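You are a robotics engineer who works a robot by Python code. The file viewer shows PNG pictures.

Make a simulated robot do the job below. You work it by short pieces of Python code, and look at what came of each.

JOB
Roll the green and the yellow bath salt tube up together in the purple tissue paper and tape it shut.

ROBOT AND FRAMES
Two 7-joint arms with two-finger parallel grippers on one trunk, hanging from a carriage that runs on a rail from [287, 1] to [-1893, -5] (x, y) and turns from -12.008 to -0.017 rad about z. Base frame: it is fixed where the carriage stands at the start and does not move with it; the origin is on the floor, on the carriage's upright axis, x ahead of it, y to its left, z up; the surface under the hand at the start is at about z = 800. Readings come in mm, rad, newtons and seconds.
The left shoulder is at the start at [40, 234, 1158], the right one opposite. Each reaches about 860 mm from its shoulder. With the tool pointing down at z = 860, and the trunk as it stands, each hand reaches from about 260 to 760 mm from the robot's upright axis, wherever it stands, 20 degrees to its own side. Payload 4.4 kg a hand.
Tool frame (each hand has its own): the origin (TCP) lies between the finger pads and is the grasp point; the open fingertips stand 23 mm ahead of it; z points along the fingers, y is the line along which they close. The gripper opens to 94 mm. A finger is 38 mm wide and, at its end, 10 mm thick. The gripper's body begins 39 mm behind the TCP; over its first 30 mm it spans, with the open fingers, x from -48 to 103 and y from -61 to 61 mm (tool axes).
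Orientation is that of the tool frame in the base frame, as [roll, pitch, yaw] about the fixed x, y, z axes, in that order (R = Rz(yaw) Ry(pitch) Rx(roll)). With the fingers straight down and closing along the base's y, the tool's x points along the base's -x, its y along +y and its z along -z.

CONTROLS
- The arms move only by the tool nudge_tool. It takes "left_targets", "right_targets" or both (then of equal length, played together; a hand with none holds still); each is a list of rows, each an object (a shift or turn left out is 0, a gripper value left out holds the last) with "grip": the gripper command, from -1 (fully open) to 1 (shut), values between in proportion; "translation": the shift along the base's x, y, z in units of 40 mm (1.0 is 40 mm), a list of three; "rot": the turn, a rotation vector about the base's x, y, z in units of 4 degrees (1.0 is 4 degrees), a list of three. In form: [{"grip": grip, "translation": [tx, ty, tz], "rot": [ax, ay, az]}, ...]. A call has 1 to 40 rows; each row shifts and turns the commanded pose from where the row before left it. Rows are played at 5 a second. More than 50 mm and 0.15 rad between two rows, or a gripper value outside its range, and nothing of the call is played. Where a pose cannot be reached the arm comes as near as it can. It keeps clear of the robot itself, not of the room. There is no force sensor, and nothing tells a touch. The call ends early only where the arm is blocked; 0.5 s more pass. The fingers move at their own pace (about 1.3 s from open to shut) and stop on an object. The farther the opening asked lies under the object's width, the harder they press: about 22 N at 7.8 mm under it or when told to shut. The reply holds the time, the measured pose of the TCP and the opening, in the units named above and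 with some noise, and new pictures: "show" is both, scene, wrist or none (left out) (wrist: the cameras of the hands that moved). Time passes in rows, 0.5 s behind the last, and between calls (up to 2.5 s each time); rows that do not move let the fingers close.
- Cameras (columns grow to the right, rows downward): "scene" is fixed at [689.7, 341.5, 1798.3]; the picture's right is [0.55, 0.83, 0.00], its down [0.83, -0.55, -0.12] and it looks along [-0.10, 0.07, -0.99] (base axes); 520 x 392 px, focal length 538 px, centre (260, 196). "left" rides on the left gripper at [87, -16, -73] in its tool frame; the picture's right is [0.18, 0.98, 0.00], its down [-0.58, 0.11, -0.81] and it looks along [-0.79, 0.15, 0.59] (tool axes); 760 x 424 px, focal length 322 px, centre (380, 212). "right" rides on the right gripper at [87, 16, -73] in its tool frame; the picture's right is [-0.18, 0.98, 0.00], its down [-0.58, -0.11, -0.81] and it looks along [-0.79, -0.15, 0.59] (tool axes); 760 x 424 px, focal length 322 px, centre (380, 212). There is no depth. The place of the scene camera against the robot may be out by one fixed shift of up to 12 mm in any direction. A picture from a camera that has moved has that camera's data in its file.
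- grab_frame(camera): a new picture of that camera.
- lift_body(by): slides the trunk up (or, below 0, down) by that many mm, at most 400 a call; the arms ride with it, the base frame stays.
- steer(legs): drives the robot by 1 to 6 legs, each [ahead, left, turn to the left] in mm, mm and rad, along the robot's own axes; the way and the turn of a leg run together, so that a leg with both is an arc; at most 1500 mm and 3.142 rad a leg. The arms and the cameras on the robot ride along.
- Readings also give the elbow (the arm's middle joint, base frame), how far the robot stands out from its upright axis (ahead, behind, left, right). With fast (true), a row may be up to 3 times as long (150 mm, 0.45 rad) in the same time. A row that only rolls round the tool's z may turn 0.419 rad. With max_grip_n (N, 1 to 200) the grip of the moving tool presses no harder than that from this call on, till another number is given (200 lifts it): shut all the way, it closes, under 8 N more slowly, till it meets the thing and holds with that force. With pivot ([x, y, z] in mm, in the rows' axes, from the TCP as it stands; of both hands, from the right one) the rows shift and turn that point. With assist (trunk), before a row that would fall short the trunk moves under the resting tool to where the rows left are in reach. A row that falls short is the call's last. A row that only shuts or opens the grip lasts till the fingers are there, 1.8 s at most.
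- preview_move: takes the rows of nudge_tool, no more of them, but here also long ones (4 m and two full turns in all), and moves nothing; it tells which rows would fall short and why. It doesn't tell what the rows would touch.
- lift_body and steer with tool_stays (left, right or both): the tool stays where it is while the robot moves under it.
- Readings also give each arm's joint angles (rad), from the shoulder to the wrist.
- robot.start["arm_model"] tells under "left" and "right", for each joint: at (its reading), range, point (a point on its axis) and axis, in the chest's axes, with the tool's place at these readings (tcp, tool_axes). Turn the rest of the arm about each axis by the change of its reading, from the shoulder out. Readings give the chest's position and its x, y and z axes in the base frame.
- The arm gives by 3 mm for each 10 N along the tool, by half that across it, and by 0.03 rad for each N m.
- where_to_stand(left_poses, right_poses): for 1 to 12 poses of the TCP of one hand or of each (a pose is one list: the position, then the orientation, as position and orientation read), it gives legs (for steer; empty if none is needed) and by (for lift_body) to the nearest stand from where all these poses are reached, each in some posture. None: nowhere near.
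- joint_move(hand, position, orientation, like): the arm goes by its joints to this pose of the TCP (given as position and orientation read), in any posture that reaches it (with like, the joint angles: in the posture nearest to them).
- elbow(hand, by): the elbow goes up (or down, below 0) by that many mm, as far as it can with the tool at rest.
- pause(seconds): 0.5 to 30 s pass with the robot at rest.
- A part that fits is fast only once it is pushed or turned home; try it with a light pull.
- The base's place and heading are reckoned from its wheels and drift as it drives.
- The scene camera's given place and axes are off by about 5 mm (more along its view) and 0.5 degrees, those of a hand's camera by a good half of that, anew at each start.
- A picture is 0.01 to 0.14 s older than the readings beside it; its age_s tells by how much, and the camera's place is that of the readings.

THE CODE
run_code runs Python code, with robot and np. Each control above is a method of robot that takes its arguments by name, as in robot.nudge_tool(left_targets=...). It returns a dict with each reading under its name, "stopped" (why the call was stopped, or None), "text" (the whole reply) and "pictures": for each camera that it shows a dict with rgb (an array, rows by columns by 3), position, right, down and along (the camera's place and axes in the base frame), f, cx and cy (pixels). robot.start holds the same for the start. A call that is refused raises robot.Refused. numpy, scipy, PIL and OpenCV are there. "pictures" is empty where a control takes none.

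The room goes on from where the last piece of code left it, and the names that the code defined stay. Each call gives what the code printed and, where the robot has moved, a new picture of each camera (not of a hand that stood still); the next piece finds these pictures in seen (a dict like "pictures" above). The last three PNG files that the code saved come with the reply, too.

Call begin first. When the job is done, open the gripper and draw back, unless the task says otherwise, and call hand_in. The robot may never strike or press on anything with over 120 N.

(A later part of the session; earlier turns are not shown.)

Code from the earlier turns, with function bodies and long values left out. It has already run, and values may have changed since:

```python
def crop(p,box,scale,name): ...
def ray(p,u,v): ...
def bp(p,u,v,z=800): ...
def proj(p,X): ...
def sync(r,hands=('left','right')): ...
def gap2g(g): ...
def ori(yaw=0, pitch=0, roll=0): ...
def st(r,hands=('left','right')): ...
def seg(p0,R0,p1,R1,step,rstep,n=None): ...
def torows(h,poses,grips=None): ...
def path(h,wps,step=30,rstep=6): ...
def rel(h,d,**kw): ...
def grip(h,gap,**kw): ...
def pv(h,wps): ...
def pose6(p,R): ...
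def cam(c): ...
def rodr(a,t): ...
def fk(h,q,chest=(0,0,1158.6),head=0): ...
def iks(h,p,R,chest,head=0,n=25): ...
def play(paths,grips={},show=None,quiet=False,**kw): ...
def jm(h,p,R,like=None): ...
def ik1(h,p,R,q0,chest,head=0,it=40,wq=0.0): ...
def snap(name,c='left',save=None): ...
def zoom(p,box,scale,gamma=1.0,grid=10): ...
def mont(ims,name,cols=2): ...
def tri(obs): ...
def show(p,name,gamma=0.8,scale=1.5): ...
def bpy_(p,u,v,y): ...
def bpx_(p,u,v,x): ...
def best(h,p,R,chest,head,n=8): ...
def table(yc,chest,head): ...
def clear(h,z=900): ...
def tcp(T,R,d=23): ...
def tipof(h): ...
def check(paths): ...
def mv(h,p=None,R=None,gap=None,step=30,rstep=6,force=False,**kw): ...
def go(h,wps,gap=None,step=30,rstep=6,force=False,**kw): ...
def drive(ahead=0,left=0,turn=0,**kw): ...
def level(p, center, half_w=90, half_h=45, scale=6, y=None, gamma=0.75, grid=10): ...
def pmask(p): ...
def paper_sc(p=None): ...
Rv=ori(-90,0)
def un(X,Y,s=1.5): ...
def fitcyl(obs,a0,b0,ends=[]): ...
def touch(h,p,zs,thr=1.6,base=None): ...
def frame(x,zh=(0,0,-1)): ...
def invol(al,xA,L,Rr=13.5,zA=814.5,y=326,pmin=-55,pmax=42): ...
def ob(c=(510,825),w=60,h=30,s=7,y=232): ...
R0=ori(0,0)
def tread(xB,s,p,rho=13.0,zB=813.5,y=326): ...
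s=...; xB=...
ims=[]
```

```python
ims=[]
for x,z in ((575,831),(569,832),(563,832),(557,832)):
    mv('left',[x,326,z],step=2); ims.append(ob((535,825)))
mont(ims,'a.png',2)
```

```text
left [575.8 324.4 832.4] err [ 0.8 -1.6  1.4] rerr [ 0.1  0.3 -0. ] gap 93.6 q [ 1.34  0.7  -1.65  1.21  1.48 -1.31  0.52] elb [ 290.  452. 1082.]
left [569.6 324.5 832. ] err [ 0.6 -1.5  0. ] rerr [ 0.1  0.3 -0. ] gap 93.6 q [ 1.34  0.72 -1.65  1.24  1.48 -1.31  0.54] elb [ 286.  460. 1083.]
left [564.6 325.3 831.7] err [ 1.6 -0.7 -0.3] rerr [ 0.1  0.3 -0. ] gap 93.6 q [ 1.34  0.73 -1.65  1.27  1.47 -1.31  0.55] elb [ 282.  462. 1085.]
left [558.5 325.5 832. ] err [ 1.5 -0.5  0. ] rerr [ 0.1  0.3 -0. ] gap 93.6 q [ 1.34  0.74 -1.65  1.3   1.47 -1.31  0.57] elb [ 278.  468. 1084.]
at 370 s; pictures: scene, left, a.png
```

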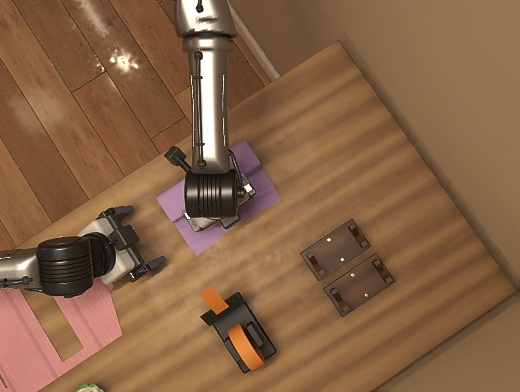

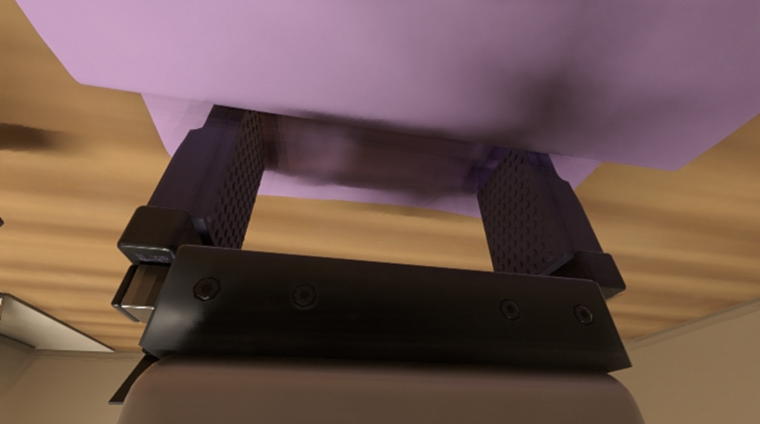

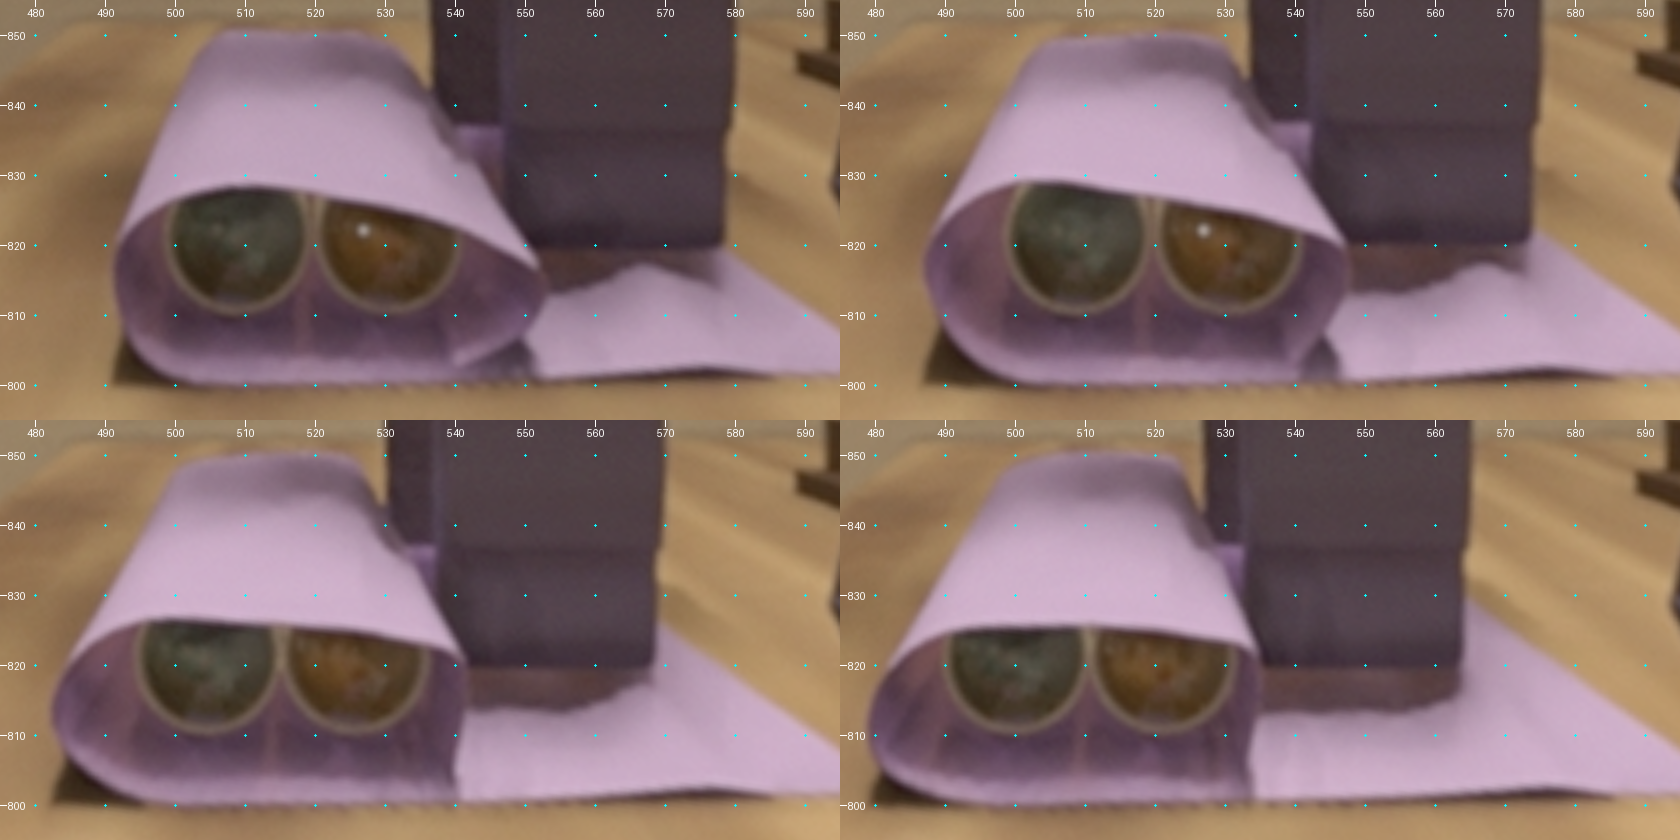

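```python
ims=[]
for x,z in ((552,831),(547,830),(543,829.5)):
    mv('left',[x,326,z],step=2); ims.append(ob((525,825)))
mv('left',[560,326,832],step=3,quiet=True)
mv('left',[560,326,868],step=8,quiet=True); ims.append(ob((525,825)))
mont(ims,'a.png',2)
```

```text
left [552.8 326.  831.4] err [0.8 0.  0.4] rerr [ 0.1  0.3 -0. ] gap 93.6 q [ 1.33  0.76 -1.65  1.33  1.46 -1.3   0.58] elb [ 274.  473. 1083.]
left [547.  326.4 830.6] err [0.  0.4 0.6] rerr [ 0.1  0.2 -0. ] gap 93.6 q [ 1.33  0.77 -1.65  1.36  1.45 -1.3   0.6 ] elb [ 273.  475. 1084.]
left [543.9 326.2 830.7] err [0.9 0.2 1.2] rerr [ 0.1  0.3 -0. ] gap 93.6 q [ 1.33  0.78 -1.65  1.37  1.45 -1.3   0.61] elb [ 269.  480. 1086.]
at 377 s; pictures: scene, left, a.png
```

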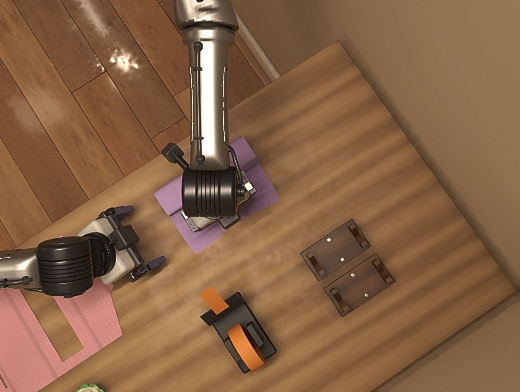

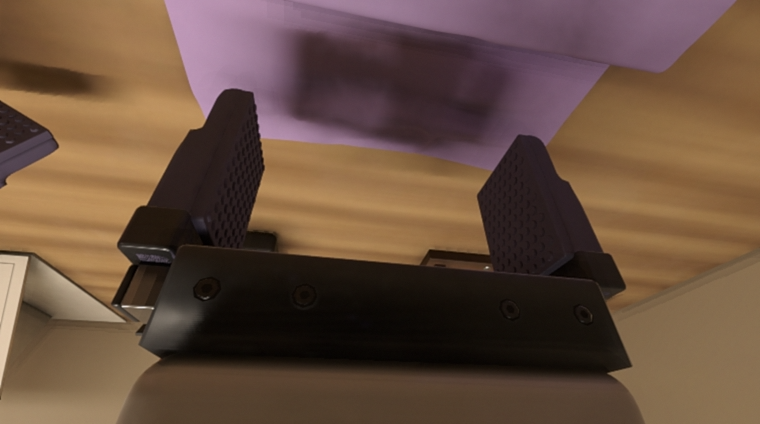

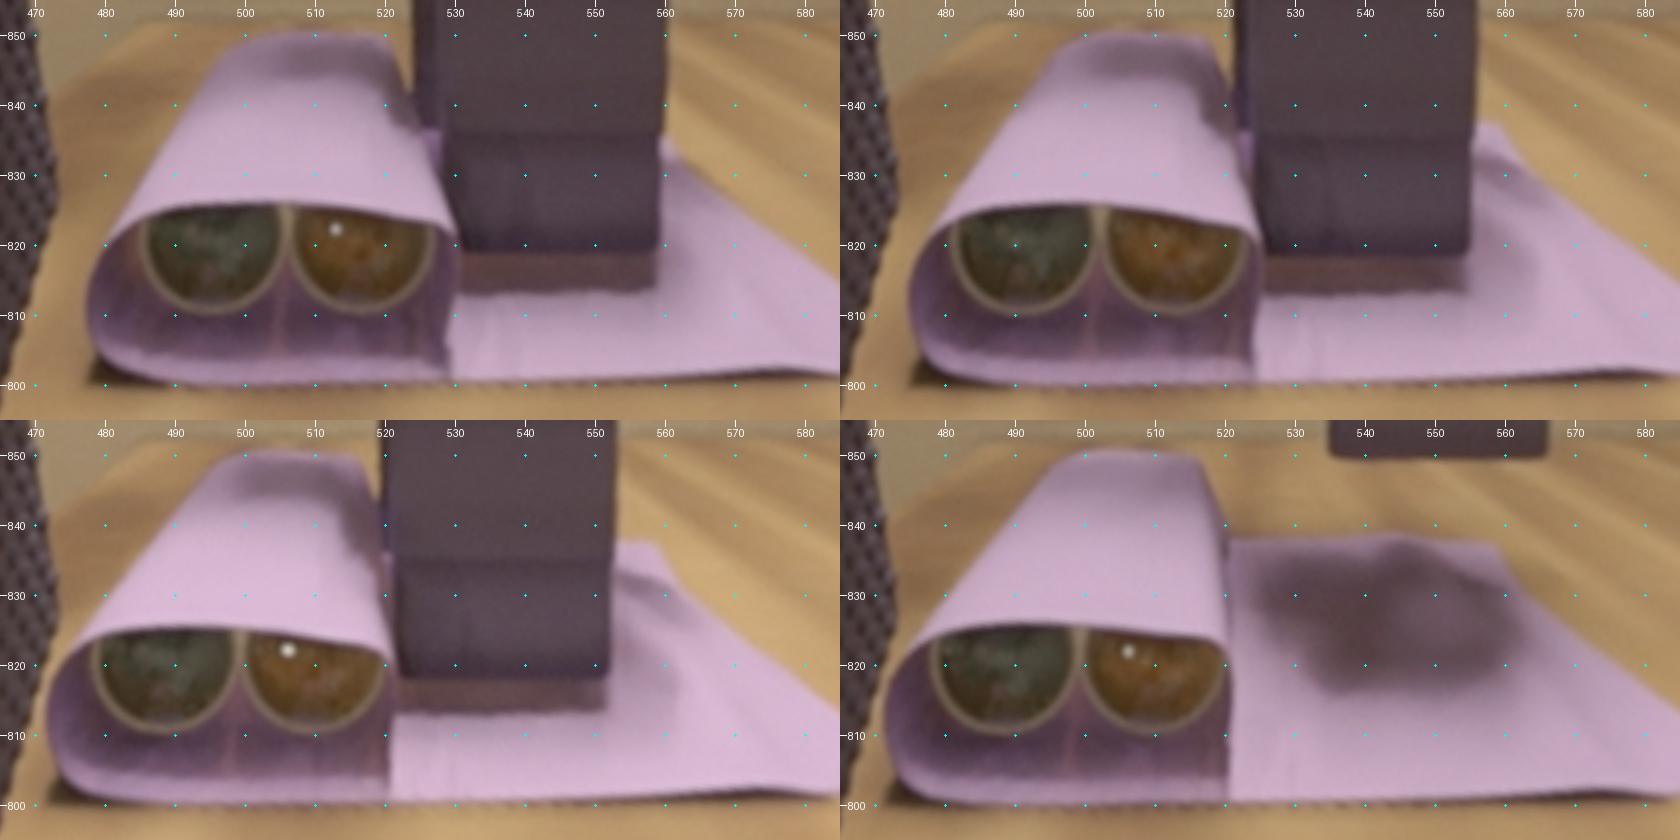

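```python
xB=510.5; s=-7.0
p_,R_=tread(xB,s,16)
mv('left',p_+[0,0,18],R_,step=10,quiet=True)
mv('left',p_,R_,step=3)
ims=[ob((520,825))]
for k in range(3):
    play({'left':[tread(xB+d,s+d,16) for d in (1,2,3,4,5)]}); xB+=5; s+=5; ims.append(ob((520,825)))
mont(ims,'a.png',2)
```

```text
left [514.1 324.  850.5] err [ 0.4 -2.   0.5] rerr [ 0.1  0.2 -0. ] gap 93.6 q [ 1.36  0.75 -1.64  1.32  1.62 -1.56  0.56] elb [ 280.  469. 1088.]
left [524.2 325.1 850.8] err [ 0.7 -0.9  2.1] rerr [ 0.1  0.2 -0. ] gap 93.6 q [ 1.38  0.73 -1.67  1.27  1.64 -1.55  0.53] elb [ 282.  462. 1089.]
left [533.8 324.7 848.3] err [ 0.5 -1.3  1. ] rerr [ 0.1  0.2 -0. ] gap 93.6 q [ 1.38  0.7  -1.67  1.22  1.64 -1.56  0.5 ] elb [ 290.  453. 1089.]
left [544.7 325.3 847.3] err [ 1.6 -0.7  1.4] rerr [0.  0.3 0. ] gap 93.6 q [ 1.37  0.67 -1.66  1.16  1.64 -1.56  0.48] elb [ 294.  448. 1088.]
at 384 s; pictures: scene, left, a.png
```

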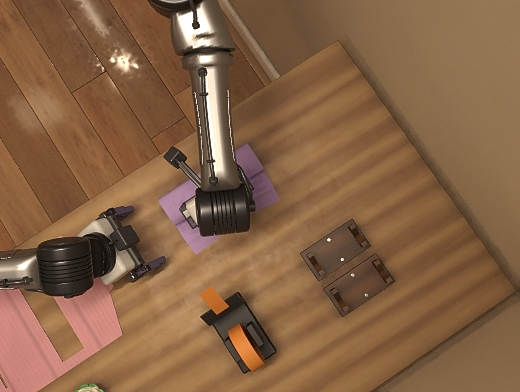

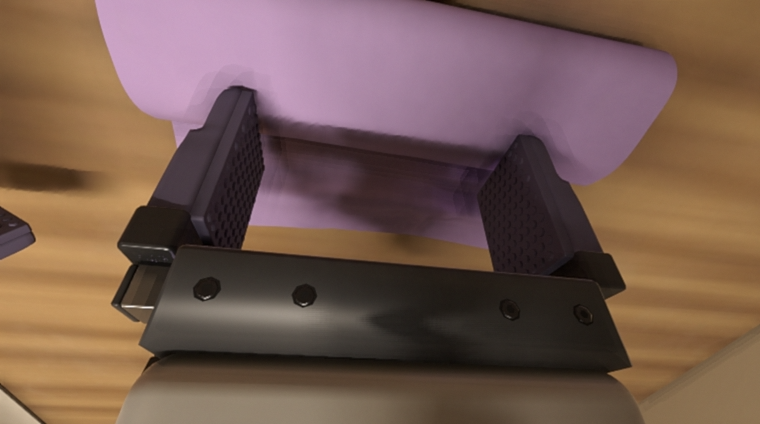

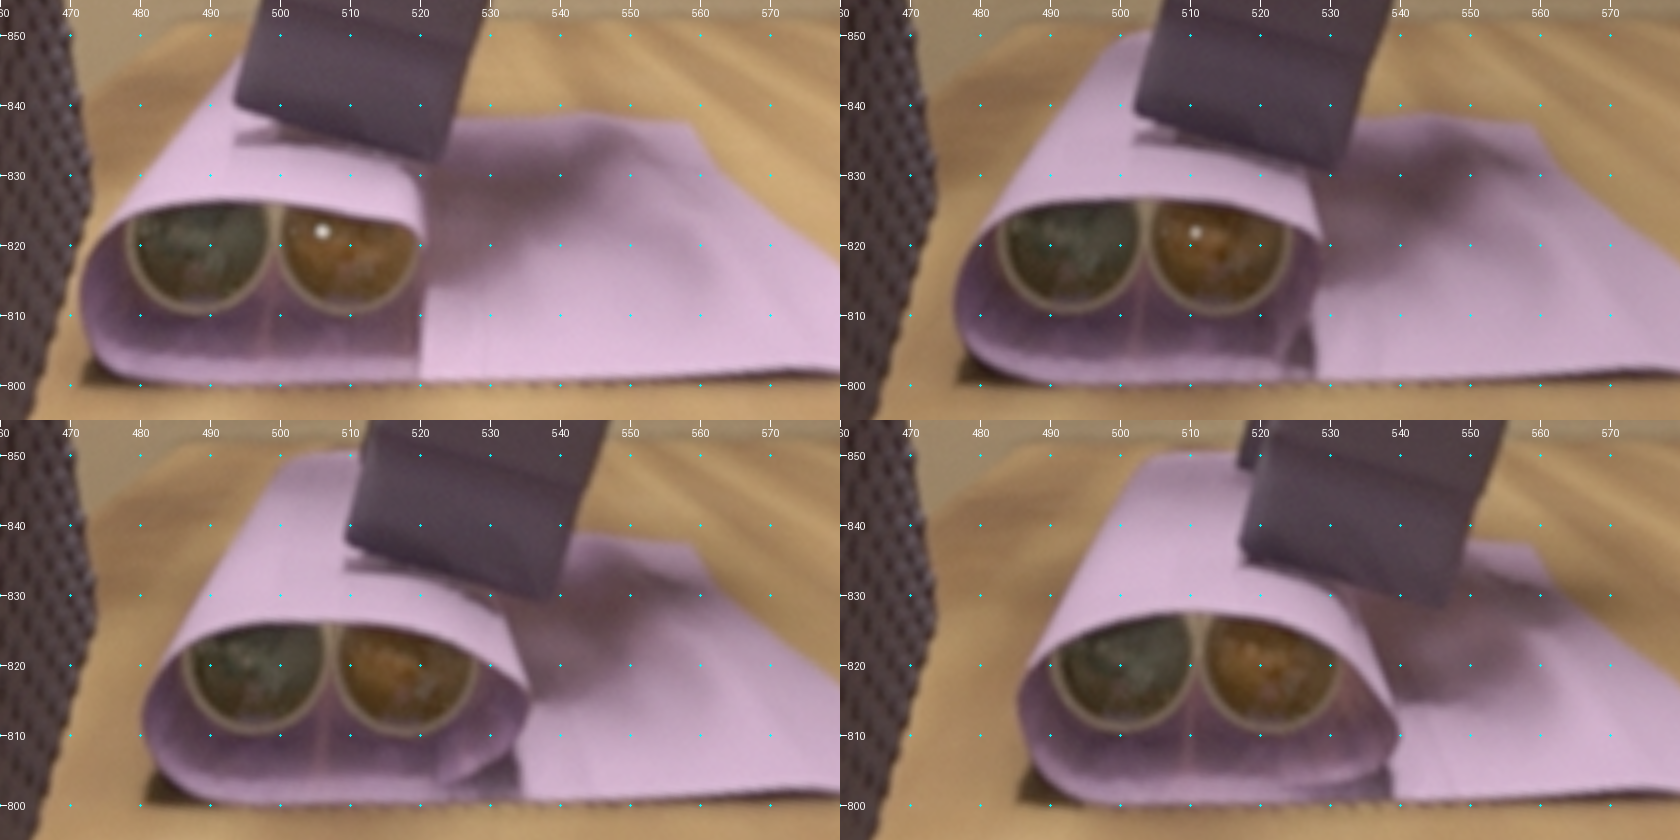

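```python
ims=[]
play({'left':[tread(xB+d,s+d+13.5*np.radians(1.5*d),16-1.5*d,zB=813.5+0.2*d) for d in (1,2,3,4,5,6)]}); xB+=6
ims.append(ob((530,825)))
rel('left',[0,0,20],step=4,quiet=True)
mv('left',[xB-25,326,870],R0,step=15,quiet=True)
ims.append(ob((530,825)))
r=touch('left',[xB-25,326],[858,854,852,851,850],thr=9)
ims.append(ob((530,825)))
mv('left',[xB-25+30,326,850.5],step=2.5)
ims.append(ob((530,825)))
mont(ims,'a.png',2); print(xB)
```

```text
left [553.3 324.8 848.6] err [ 1.4 -1.2  0.1] rerr [ 0.1 -0.   0.3] gap 93.6 q [ 1.37  0.72 -1.65  1.25  1.56 -1.44  0.53] elb [ 286.  459. 1090.]
858 [506.4 324.6 858.4] 0.4
854 [506.5 325.9 852.5] -1.5
852 [506.3 326.8 852.3] 0.3
851 [508.5 325.7 851. ] 0.0
850 [506.6 323.7 850.6] 0.6
left [536.9 326.6 850.7] err [0.4 0.6 0.2] rerr [ 0.1  0.2 -0. ] gap 93.6 q [ 1.34  0.81 -1.62  1.43  1.44 -1.34  0.63] elb [ 266.  486. 1094.]
531.5
at 395 s; pictures: scene, left, a.png
```

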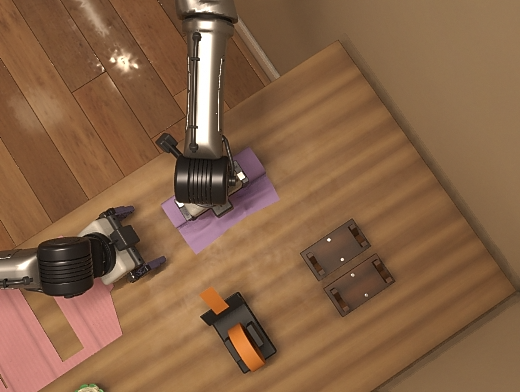

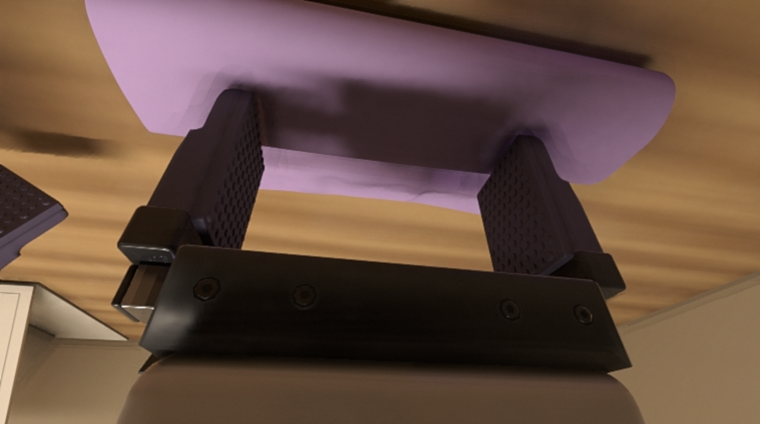

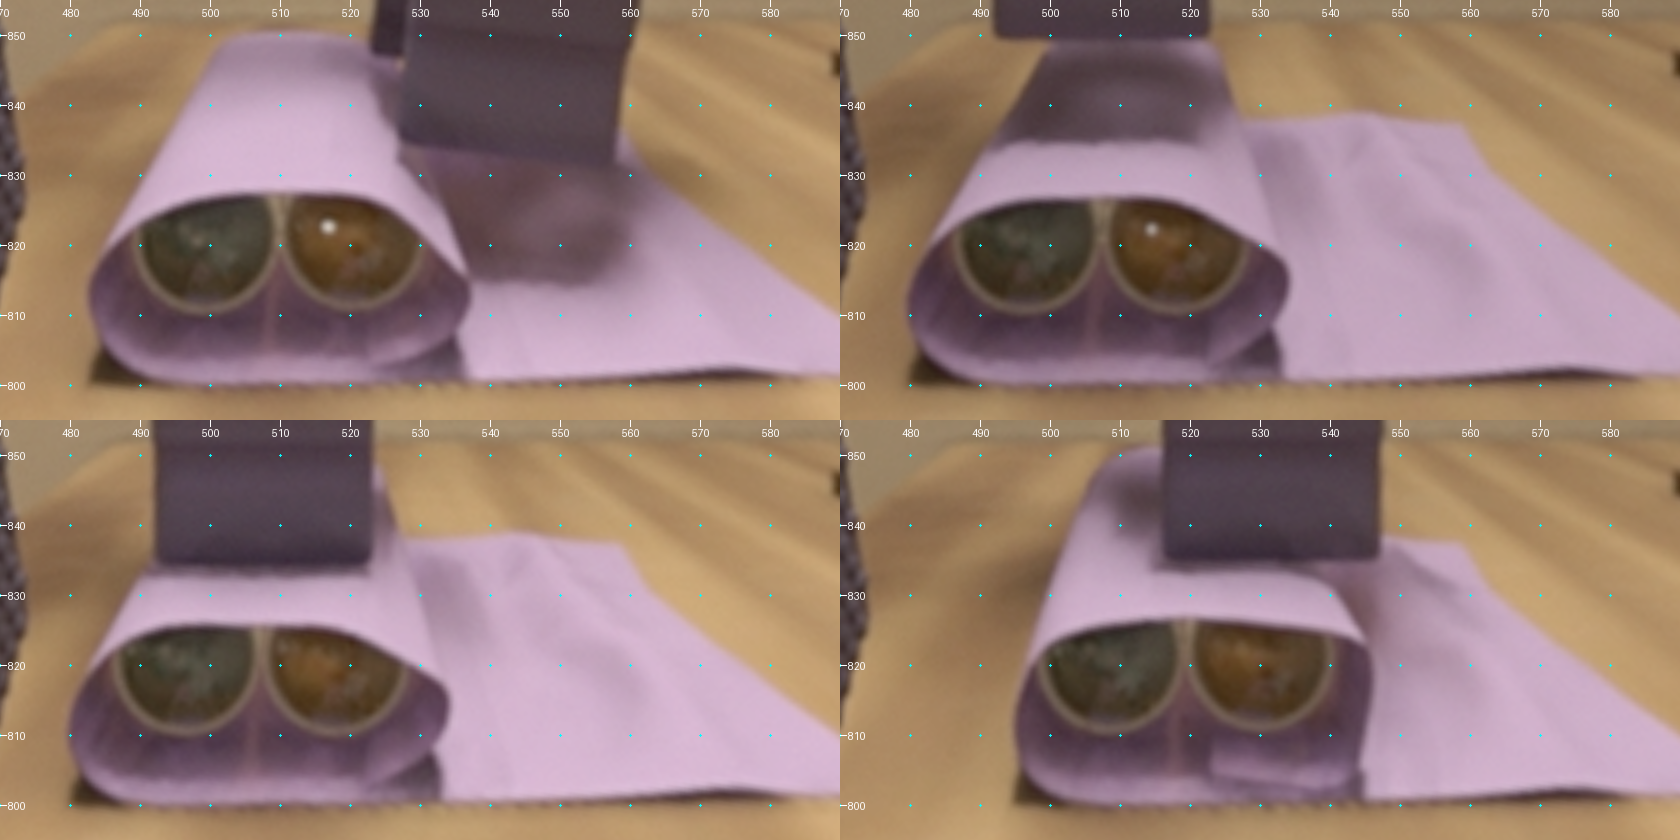

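```python
ims=[]
mv('left',[559,326,851],step=2.5); xB=547.0
ims.append(ob((545,825)))
rel('left',[0,0,16],step=4,quiet=True)
mv('left',[xB-22,326,866],R0,step=15,quiet=True)
mv('right',[560,165,850],step=20,quiet=True)
ims.append(ob((555,825)))
mv('left',[xB-22,326,851],step=3)
mv('left',[xB-22+34,326,851],step=2.5); ims.append(ob((560,825)))
mv('left',[xB-22+62,326,851.5],step=2.5); ims.append(ob((570,825)))
mont(ims,'a.png',2)
```

```text
left [559.6 324.9 851.5] err [ 0.6 -1.1  0.5] rerr [ 0.1  0.2 -0. ] gap 93.6 q [ 1.36  0.76 -1.64  1.32  1.47 -1.34  0.58] elb [ 280.  472. 1096.]
left [526.2 325.1 851.2] err [ 1.2 -0.9  0.2] rerr [ 0.1  0.2 -0. ] gap 93.6 q [ 1.35  0.83 -1.63  1.48  1.44 -1.34  0.66] elb [ 258.  491. 1094.]
left [558.5 325.2 852.6] err [-0.5 -0.8  1.6] rerr [ 0.1  0.2 -0. ] gap 93.6 q [ 1.36  0.76 -1.64  1.33  1.47 -1.34  0.58] elb [ 278.  473. 1092.]
left [585.6 323.9 851.8] err [-1.4 -2.1  0.3] rerr [ 0.1  0.2 -0. ] gap 93.6 q [ 1.36  0.68 -1.62  1.18  1.49 -1.35  0.5 ] elb [ 294.  451. 1089.]
at 407 s; pictures: scene, right, left, a.png
```

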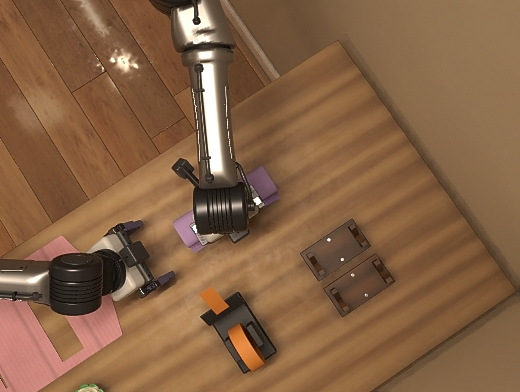

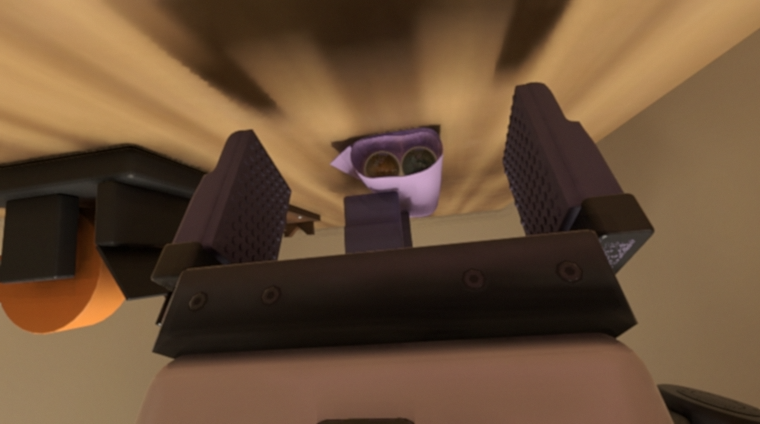

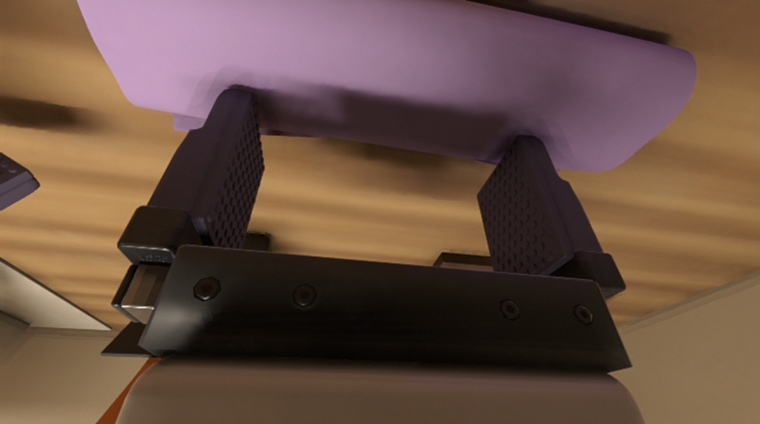

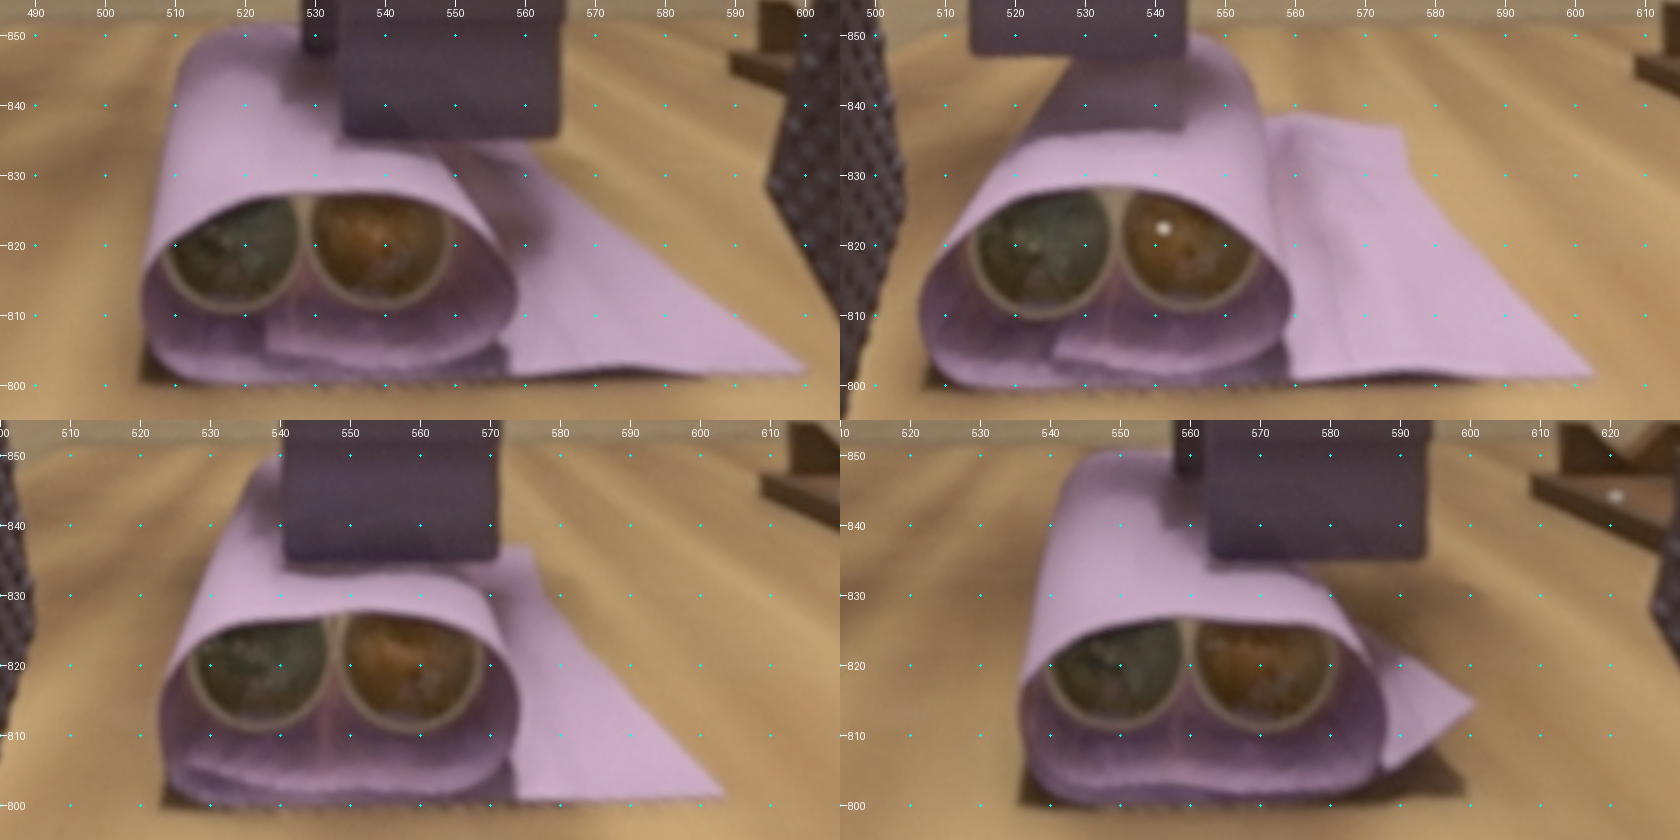

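```python
rel('left',[0,0,20],step=4,quiet=True)
mv('left',[563,326,880],Rv,gap=72,step=15,quiet=True)
ims=[ob((565,825))]
show(cam('left'),'b.png')
mv('left',[563,326,832],step=5); ims.append(ob((565,825)))
grip('left',0,max_grip_n=8); ims.append(ob((565,825)))
mont(ims,'a.png',2)
```

```text
left [562.5 325.4 831. ] err [-0.5 -0.6 -1. ] rerr [ 0.1 -0.3  0.1] gap 71.9 q [ 1.34  0.74 -1.66  1.28  1.47 -1.29 -1.01] elb [ 281.  461. 1086.]
left [563.  324.9 830.9] err [ 0.  -1.1 -1.1] rerr [ 0.1 -0.1  0.1] gap 53.2 q [ 1.34  0.73 -1.66  1.28  1.47 -1.29 -1.01] elb [ 282.  462. 1084.]
at 417 s; pictures: scene, left, b.png, a.png
```

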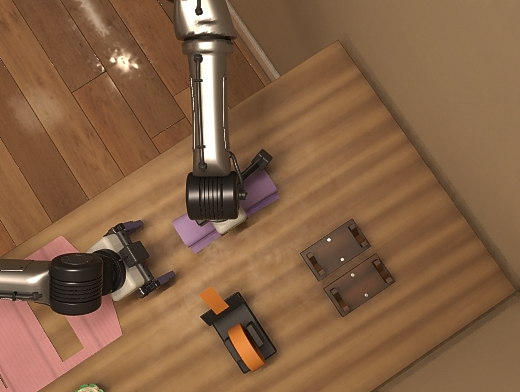

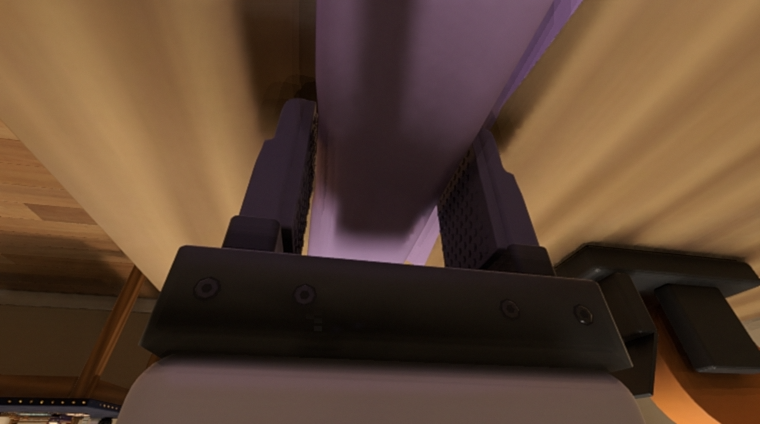

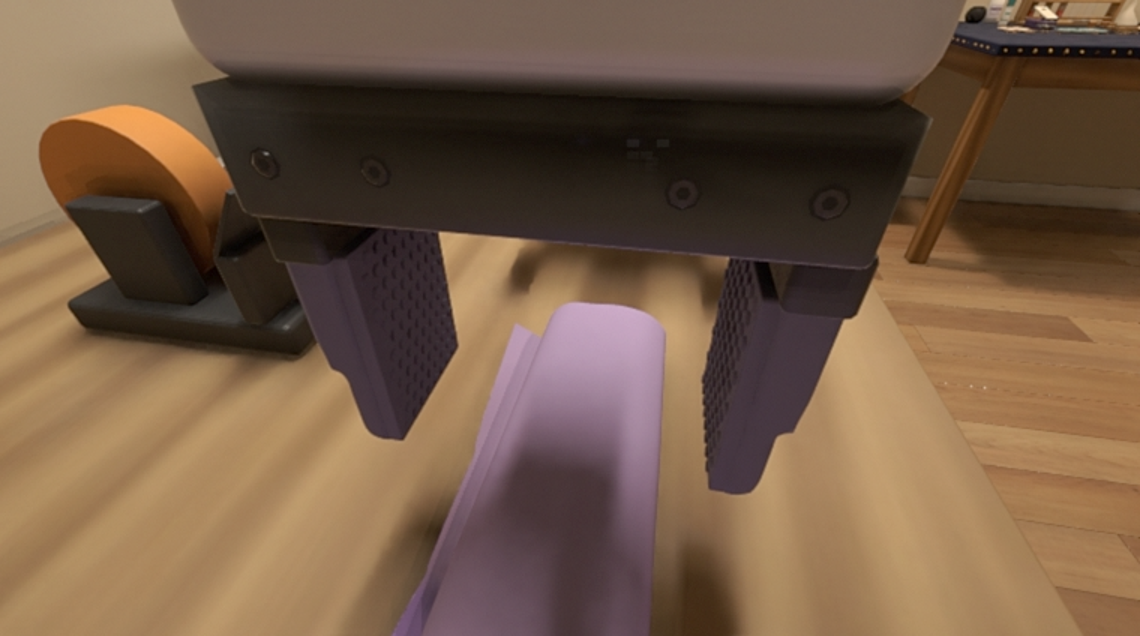

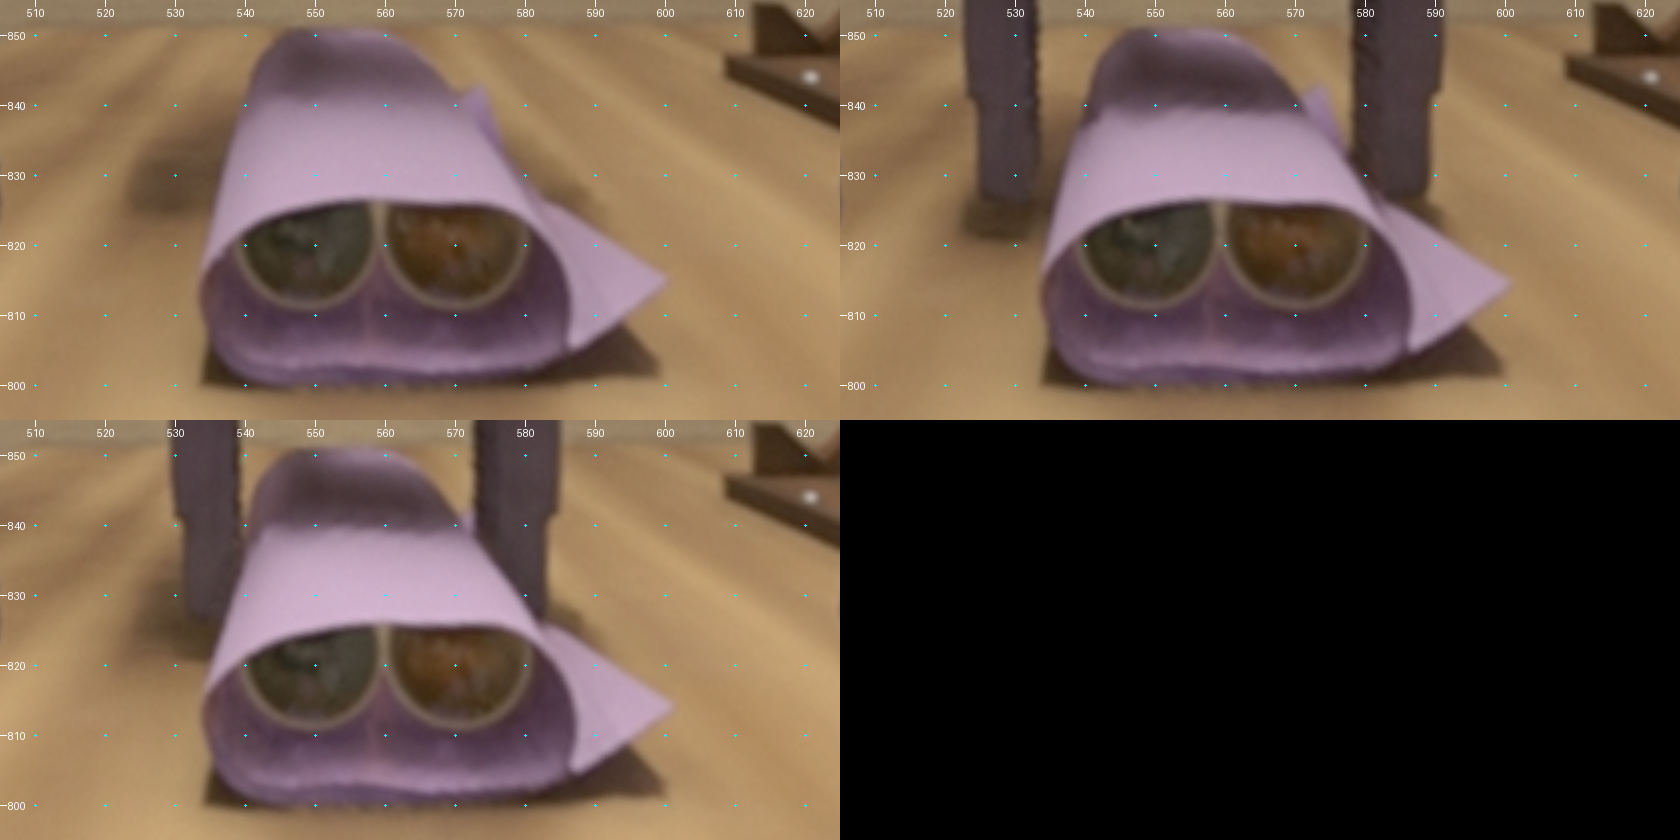

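```python
mv('left',[563,326,833.5],step=1.5,quiet=True)
mv('left',[465,326,833.5],step=6)
mv('left',[465,326,831.5],step=1.5,quiet=True)
mv('right',[500,165,850],step=20,quiet=True)
ims=[ob((480,825))]
grip('left',70,max_grip_n=12)
clear('left',872)
xB=477.5
mv('left',[xB-22,326,870],R0,gap=94,step=15,quiet=True)
ims.append(ob((480,825)))
mv('left',[xB-22,326,852],step=3)
mv('left',[xB-22+32,326,852],step=2.5); ims.append(ob((490,825)))
mv('left',[xB-22+62,326,852],step=2.5); ims.append(ob((500,825)))
mont(ims,'a.png',2)
```

```text
left [463.6 325.6 832.7] err [-1.4 -0.4 -0.8] rerr [ 0.1 -0.1  0.1] gap 53.2 q [ 1.32  0.96 -1.69  1.72  1.37 -1.28 -0.78] elb [ 224.  526. 1095.]
left [463.2 324.5 831.1] err [-1.8 -1.5 -0.4] rerr [ 0.1 -0.1  0.1] gap 70.1 q [ 1.32  0.96 -1.69  1.72  1.37 -1.27 -0.78] elb [ 224.  525. 1094.]
left [454.7 325.5 851.9] err [-0.8 -0.5 -0.1] rerr [0.2 0.1 0. ] gap 93.9 q [ 1.29  0.98 -1.61  1.77  1.36 -1.34  0.81] elb [ 214.  534. 1096.]
left [486.4 326.5 852.4] err [-1.1  0.5  0.4] rerr [0.2 0.1 0. ] gap 93.9 q [ 1.29  0.92 -1.59  1.64  1.38 -1.35  0.74] elb [ 233.  518. 1095.]
left [518.9 325.3 851.9] err [ 1.4 -0.7 -0.1] rerr [0.2 0.1 0.1] gap 93.9 q [ 1.3   0.85 -1.57  1.51  1.4  -1.36  0.67] elb [ 249.  499. 1093.]
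at 435 s; pictures: scene, right, left, a.png
```

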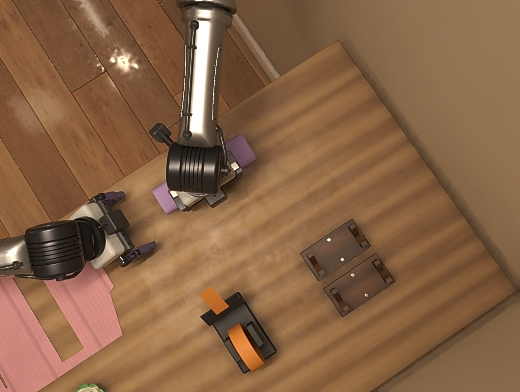

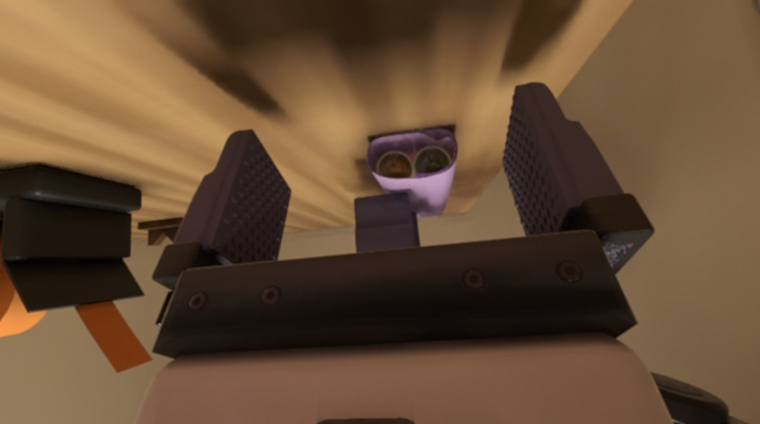

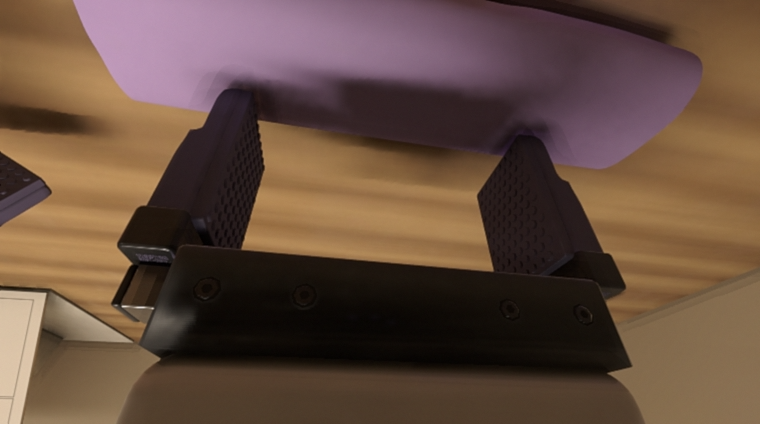

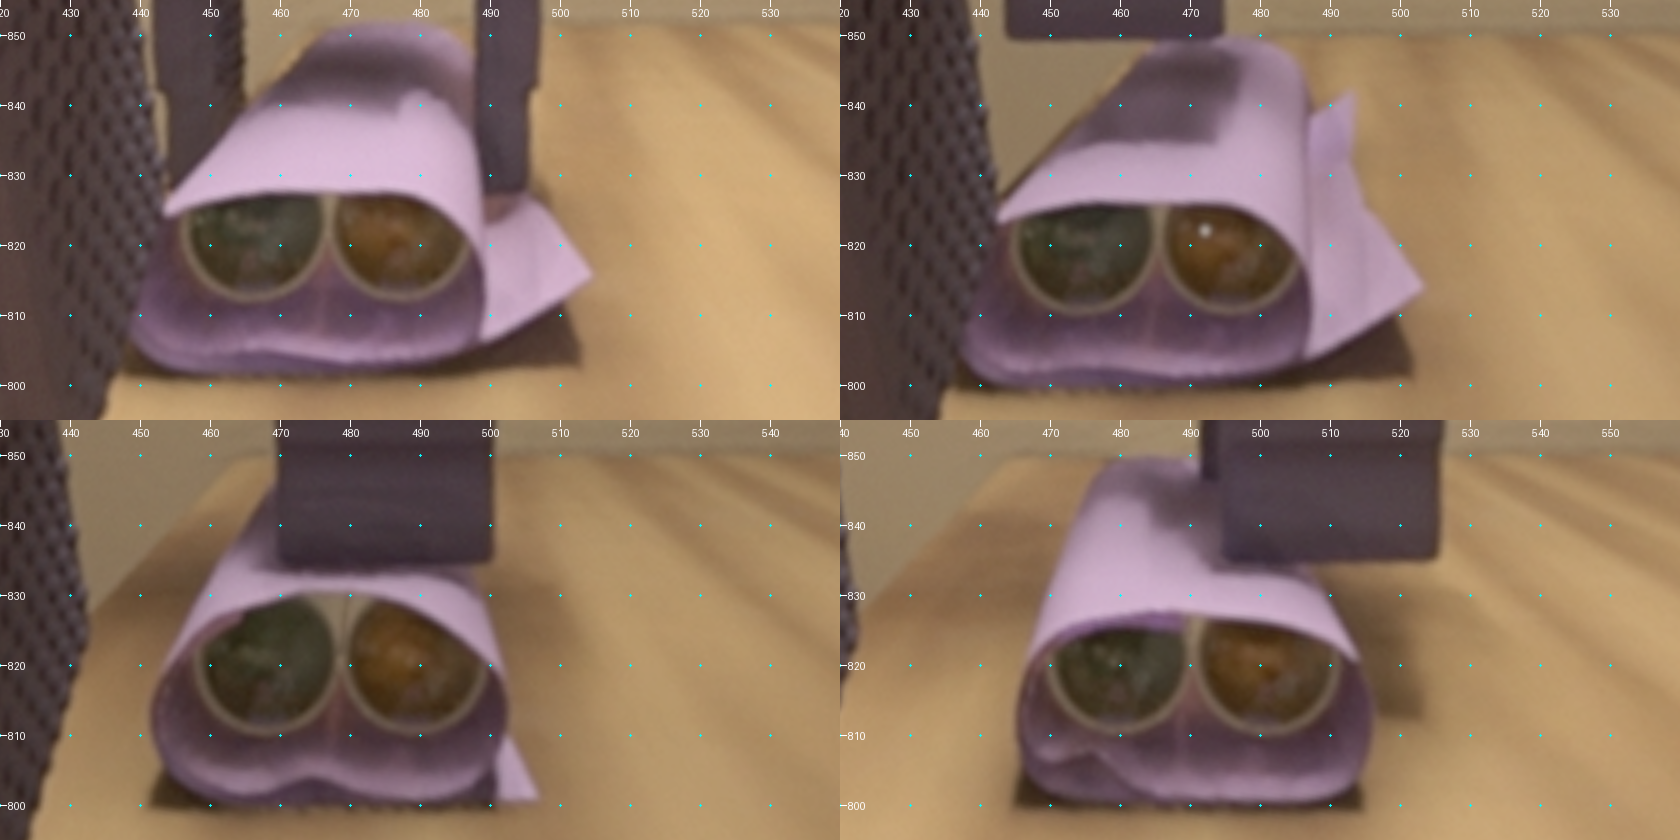

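```python
xB=507.0
rel('left',[0,0,18],step=4,quiet=True)
mv('left',[xB-22,326,870],R0,step=15,quiet=True)
mv('right',[525,165,850],step=20,quiet=True)
ims=[ob((510,825))]
mv('left',[xB-22,326,852.5],step=3)
for d in (20,40,60):
    mv('left',[xB-22+d,326,853],step=2.5); ims.append(ob((510+d/3,825)))
mont(ims,'a.png',2)
```

```text
left [485.4 325.5 852.4] err [ 0.4 -0.5 -0.1] rerr [0.2 0.1 0. ] gap 93.9 q [ 1.3   0.92 -1.59  1.66  1.38 -1.35  0.75] elb [ 232.  518. 1093.]
left [504.3 326.1 854.3] err [-0.7  0.1  1.3] rerr [0.2 0.1 0.1] gap 93.9 q [ 1.3   0.88 -1.58  1.57  1.39 -1.35  0.7 ] elb [ 243.  504. 1091.]
left [524.8 324.1 853.5] err [-0.2 -1.9  0.5] rerr [0.2 0.1 0. ] gap 93.9 q [ 1.3   0.84 -1.57  1.48  1.4  -1.36  0.66] elb [ 253.  490. 1089.]
left [544.8 325.2 853.5] err [-0.2 -0.8  0.5] rerr [0.2 0.1 0.1] gap 93.9 q [ 1.32  0.79 -1.59  1.39  1.43 -1.35  0.61] elb [ 267.  481. 1092.]
at 446 s; pictures: scene, right, left, a.png
```

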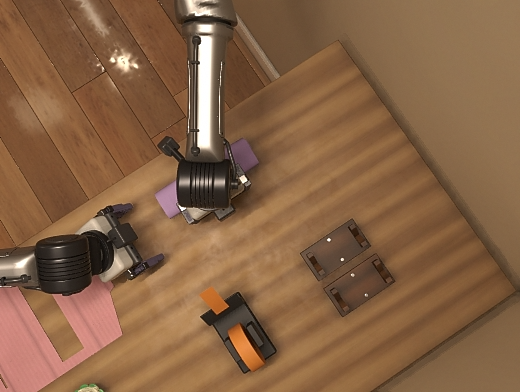

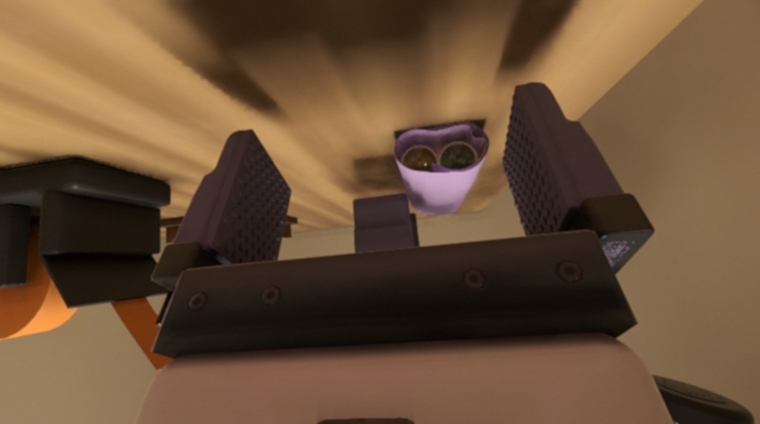

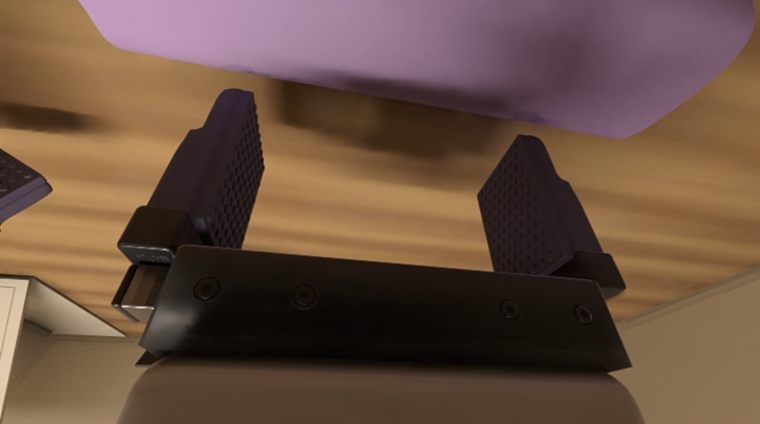

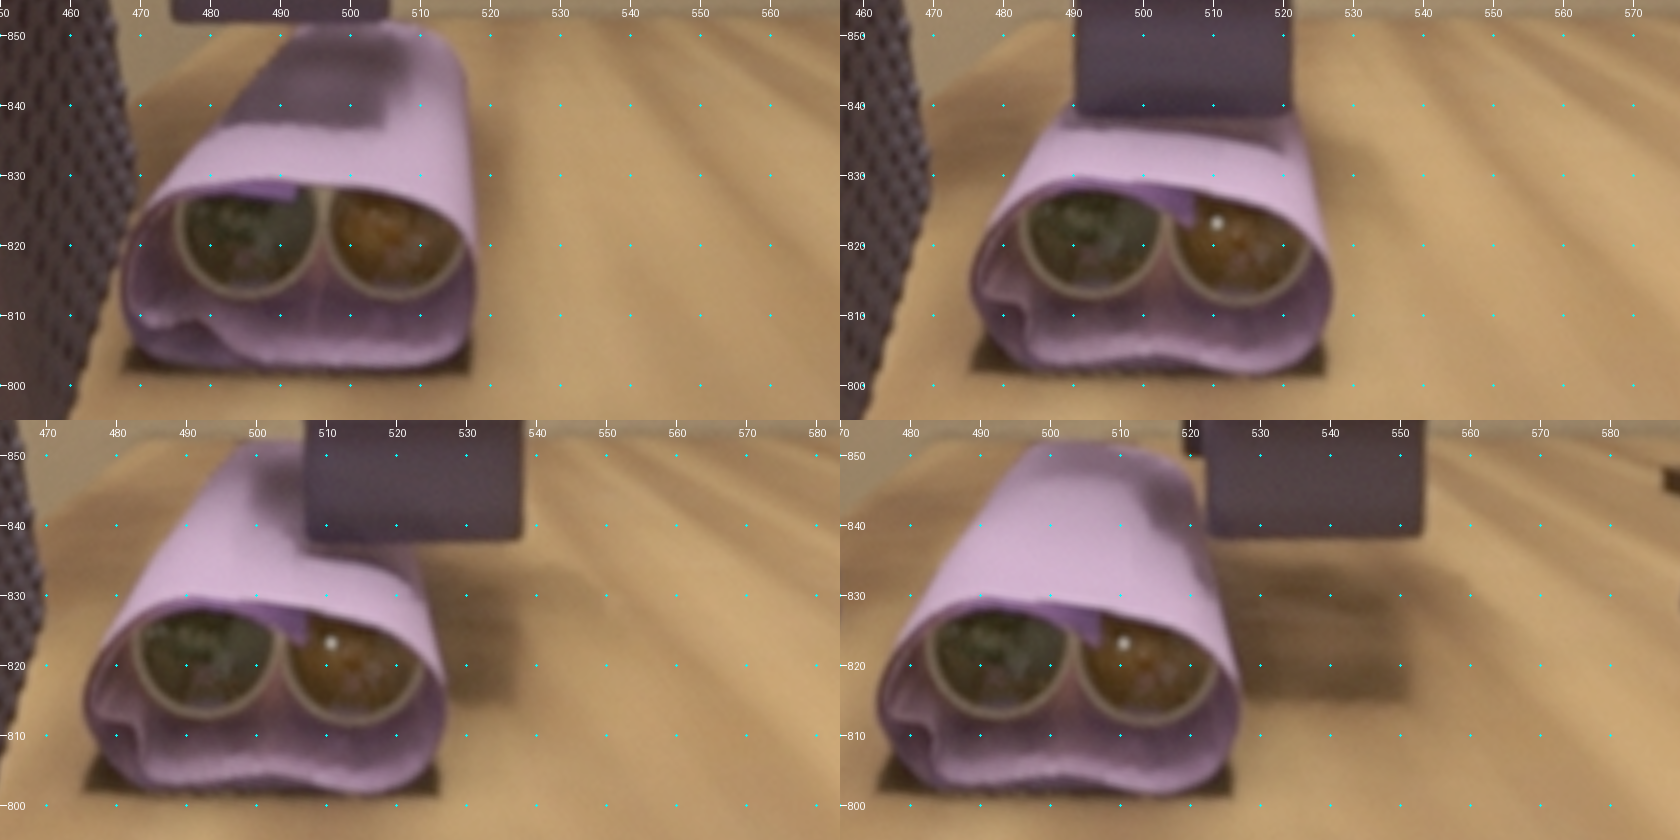

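```python
xB=515.0
rel('left',[0,0,16],step=6,quiet=True)
mv('left',[xB-20,326,868],R0,step=15,quiet=True)
mv('left',[xB-20,326,851],step=3)
ims=[ob((510,825))]
for d,z in ((18,850.5),(38,850),(58,850)):
    mv('left',[xB-20+d,326,z],step=2.5); ims.append(ob((510+d/2,825)))
mont(ims,'a.png',2)
```

```text
left [495.4 325.6 852. ] err [ 0.4 -0.4  1. ] rerr [0.2 0.1 0. ] gap 93.9 q [ 1.29  0.9  -1.58  1.61  1.38 -1.35  0.72] elb [ 238.  509. 1092.]
left [512.8 324.6 851.9] err [-0.2 -1.4  1.4] rerr [0.2 0.1 0. ] gap 93.9 q [ 1.31  0.86 -1.6   1.53  1.4  -1.34  0.68] elb [ 248.  500. 1092.]
left [534.  325.3 851.7] err [ 1.  -0.7  1.7] rerr [0.2 0.1 0. ] gap 93.9 q [ 1.31  0.82 -1.58  1.44  1.41 -1.35  0.64] elb [ 264.  490. 1092.]
left [552.2 324.1 850.9] err [-0.8 -1.9  0.9] rerr [0.1 0.1 0. ] gap 93.9 q [ 1.31  0.77 -1.57  1.35  1.42 -1.35  0.59] elb [ 273.  475. 1086.]
at 456 s; pictures: scene, left, a.png
```

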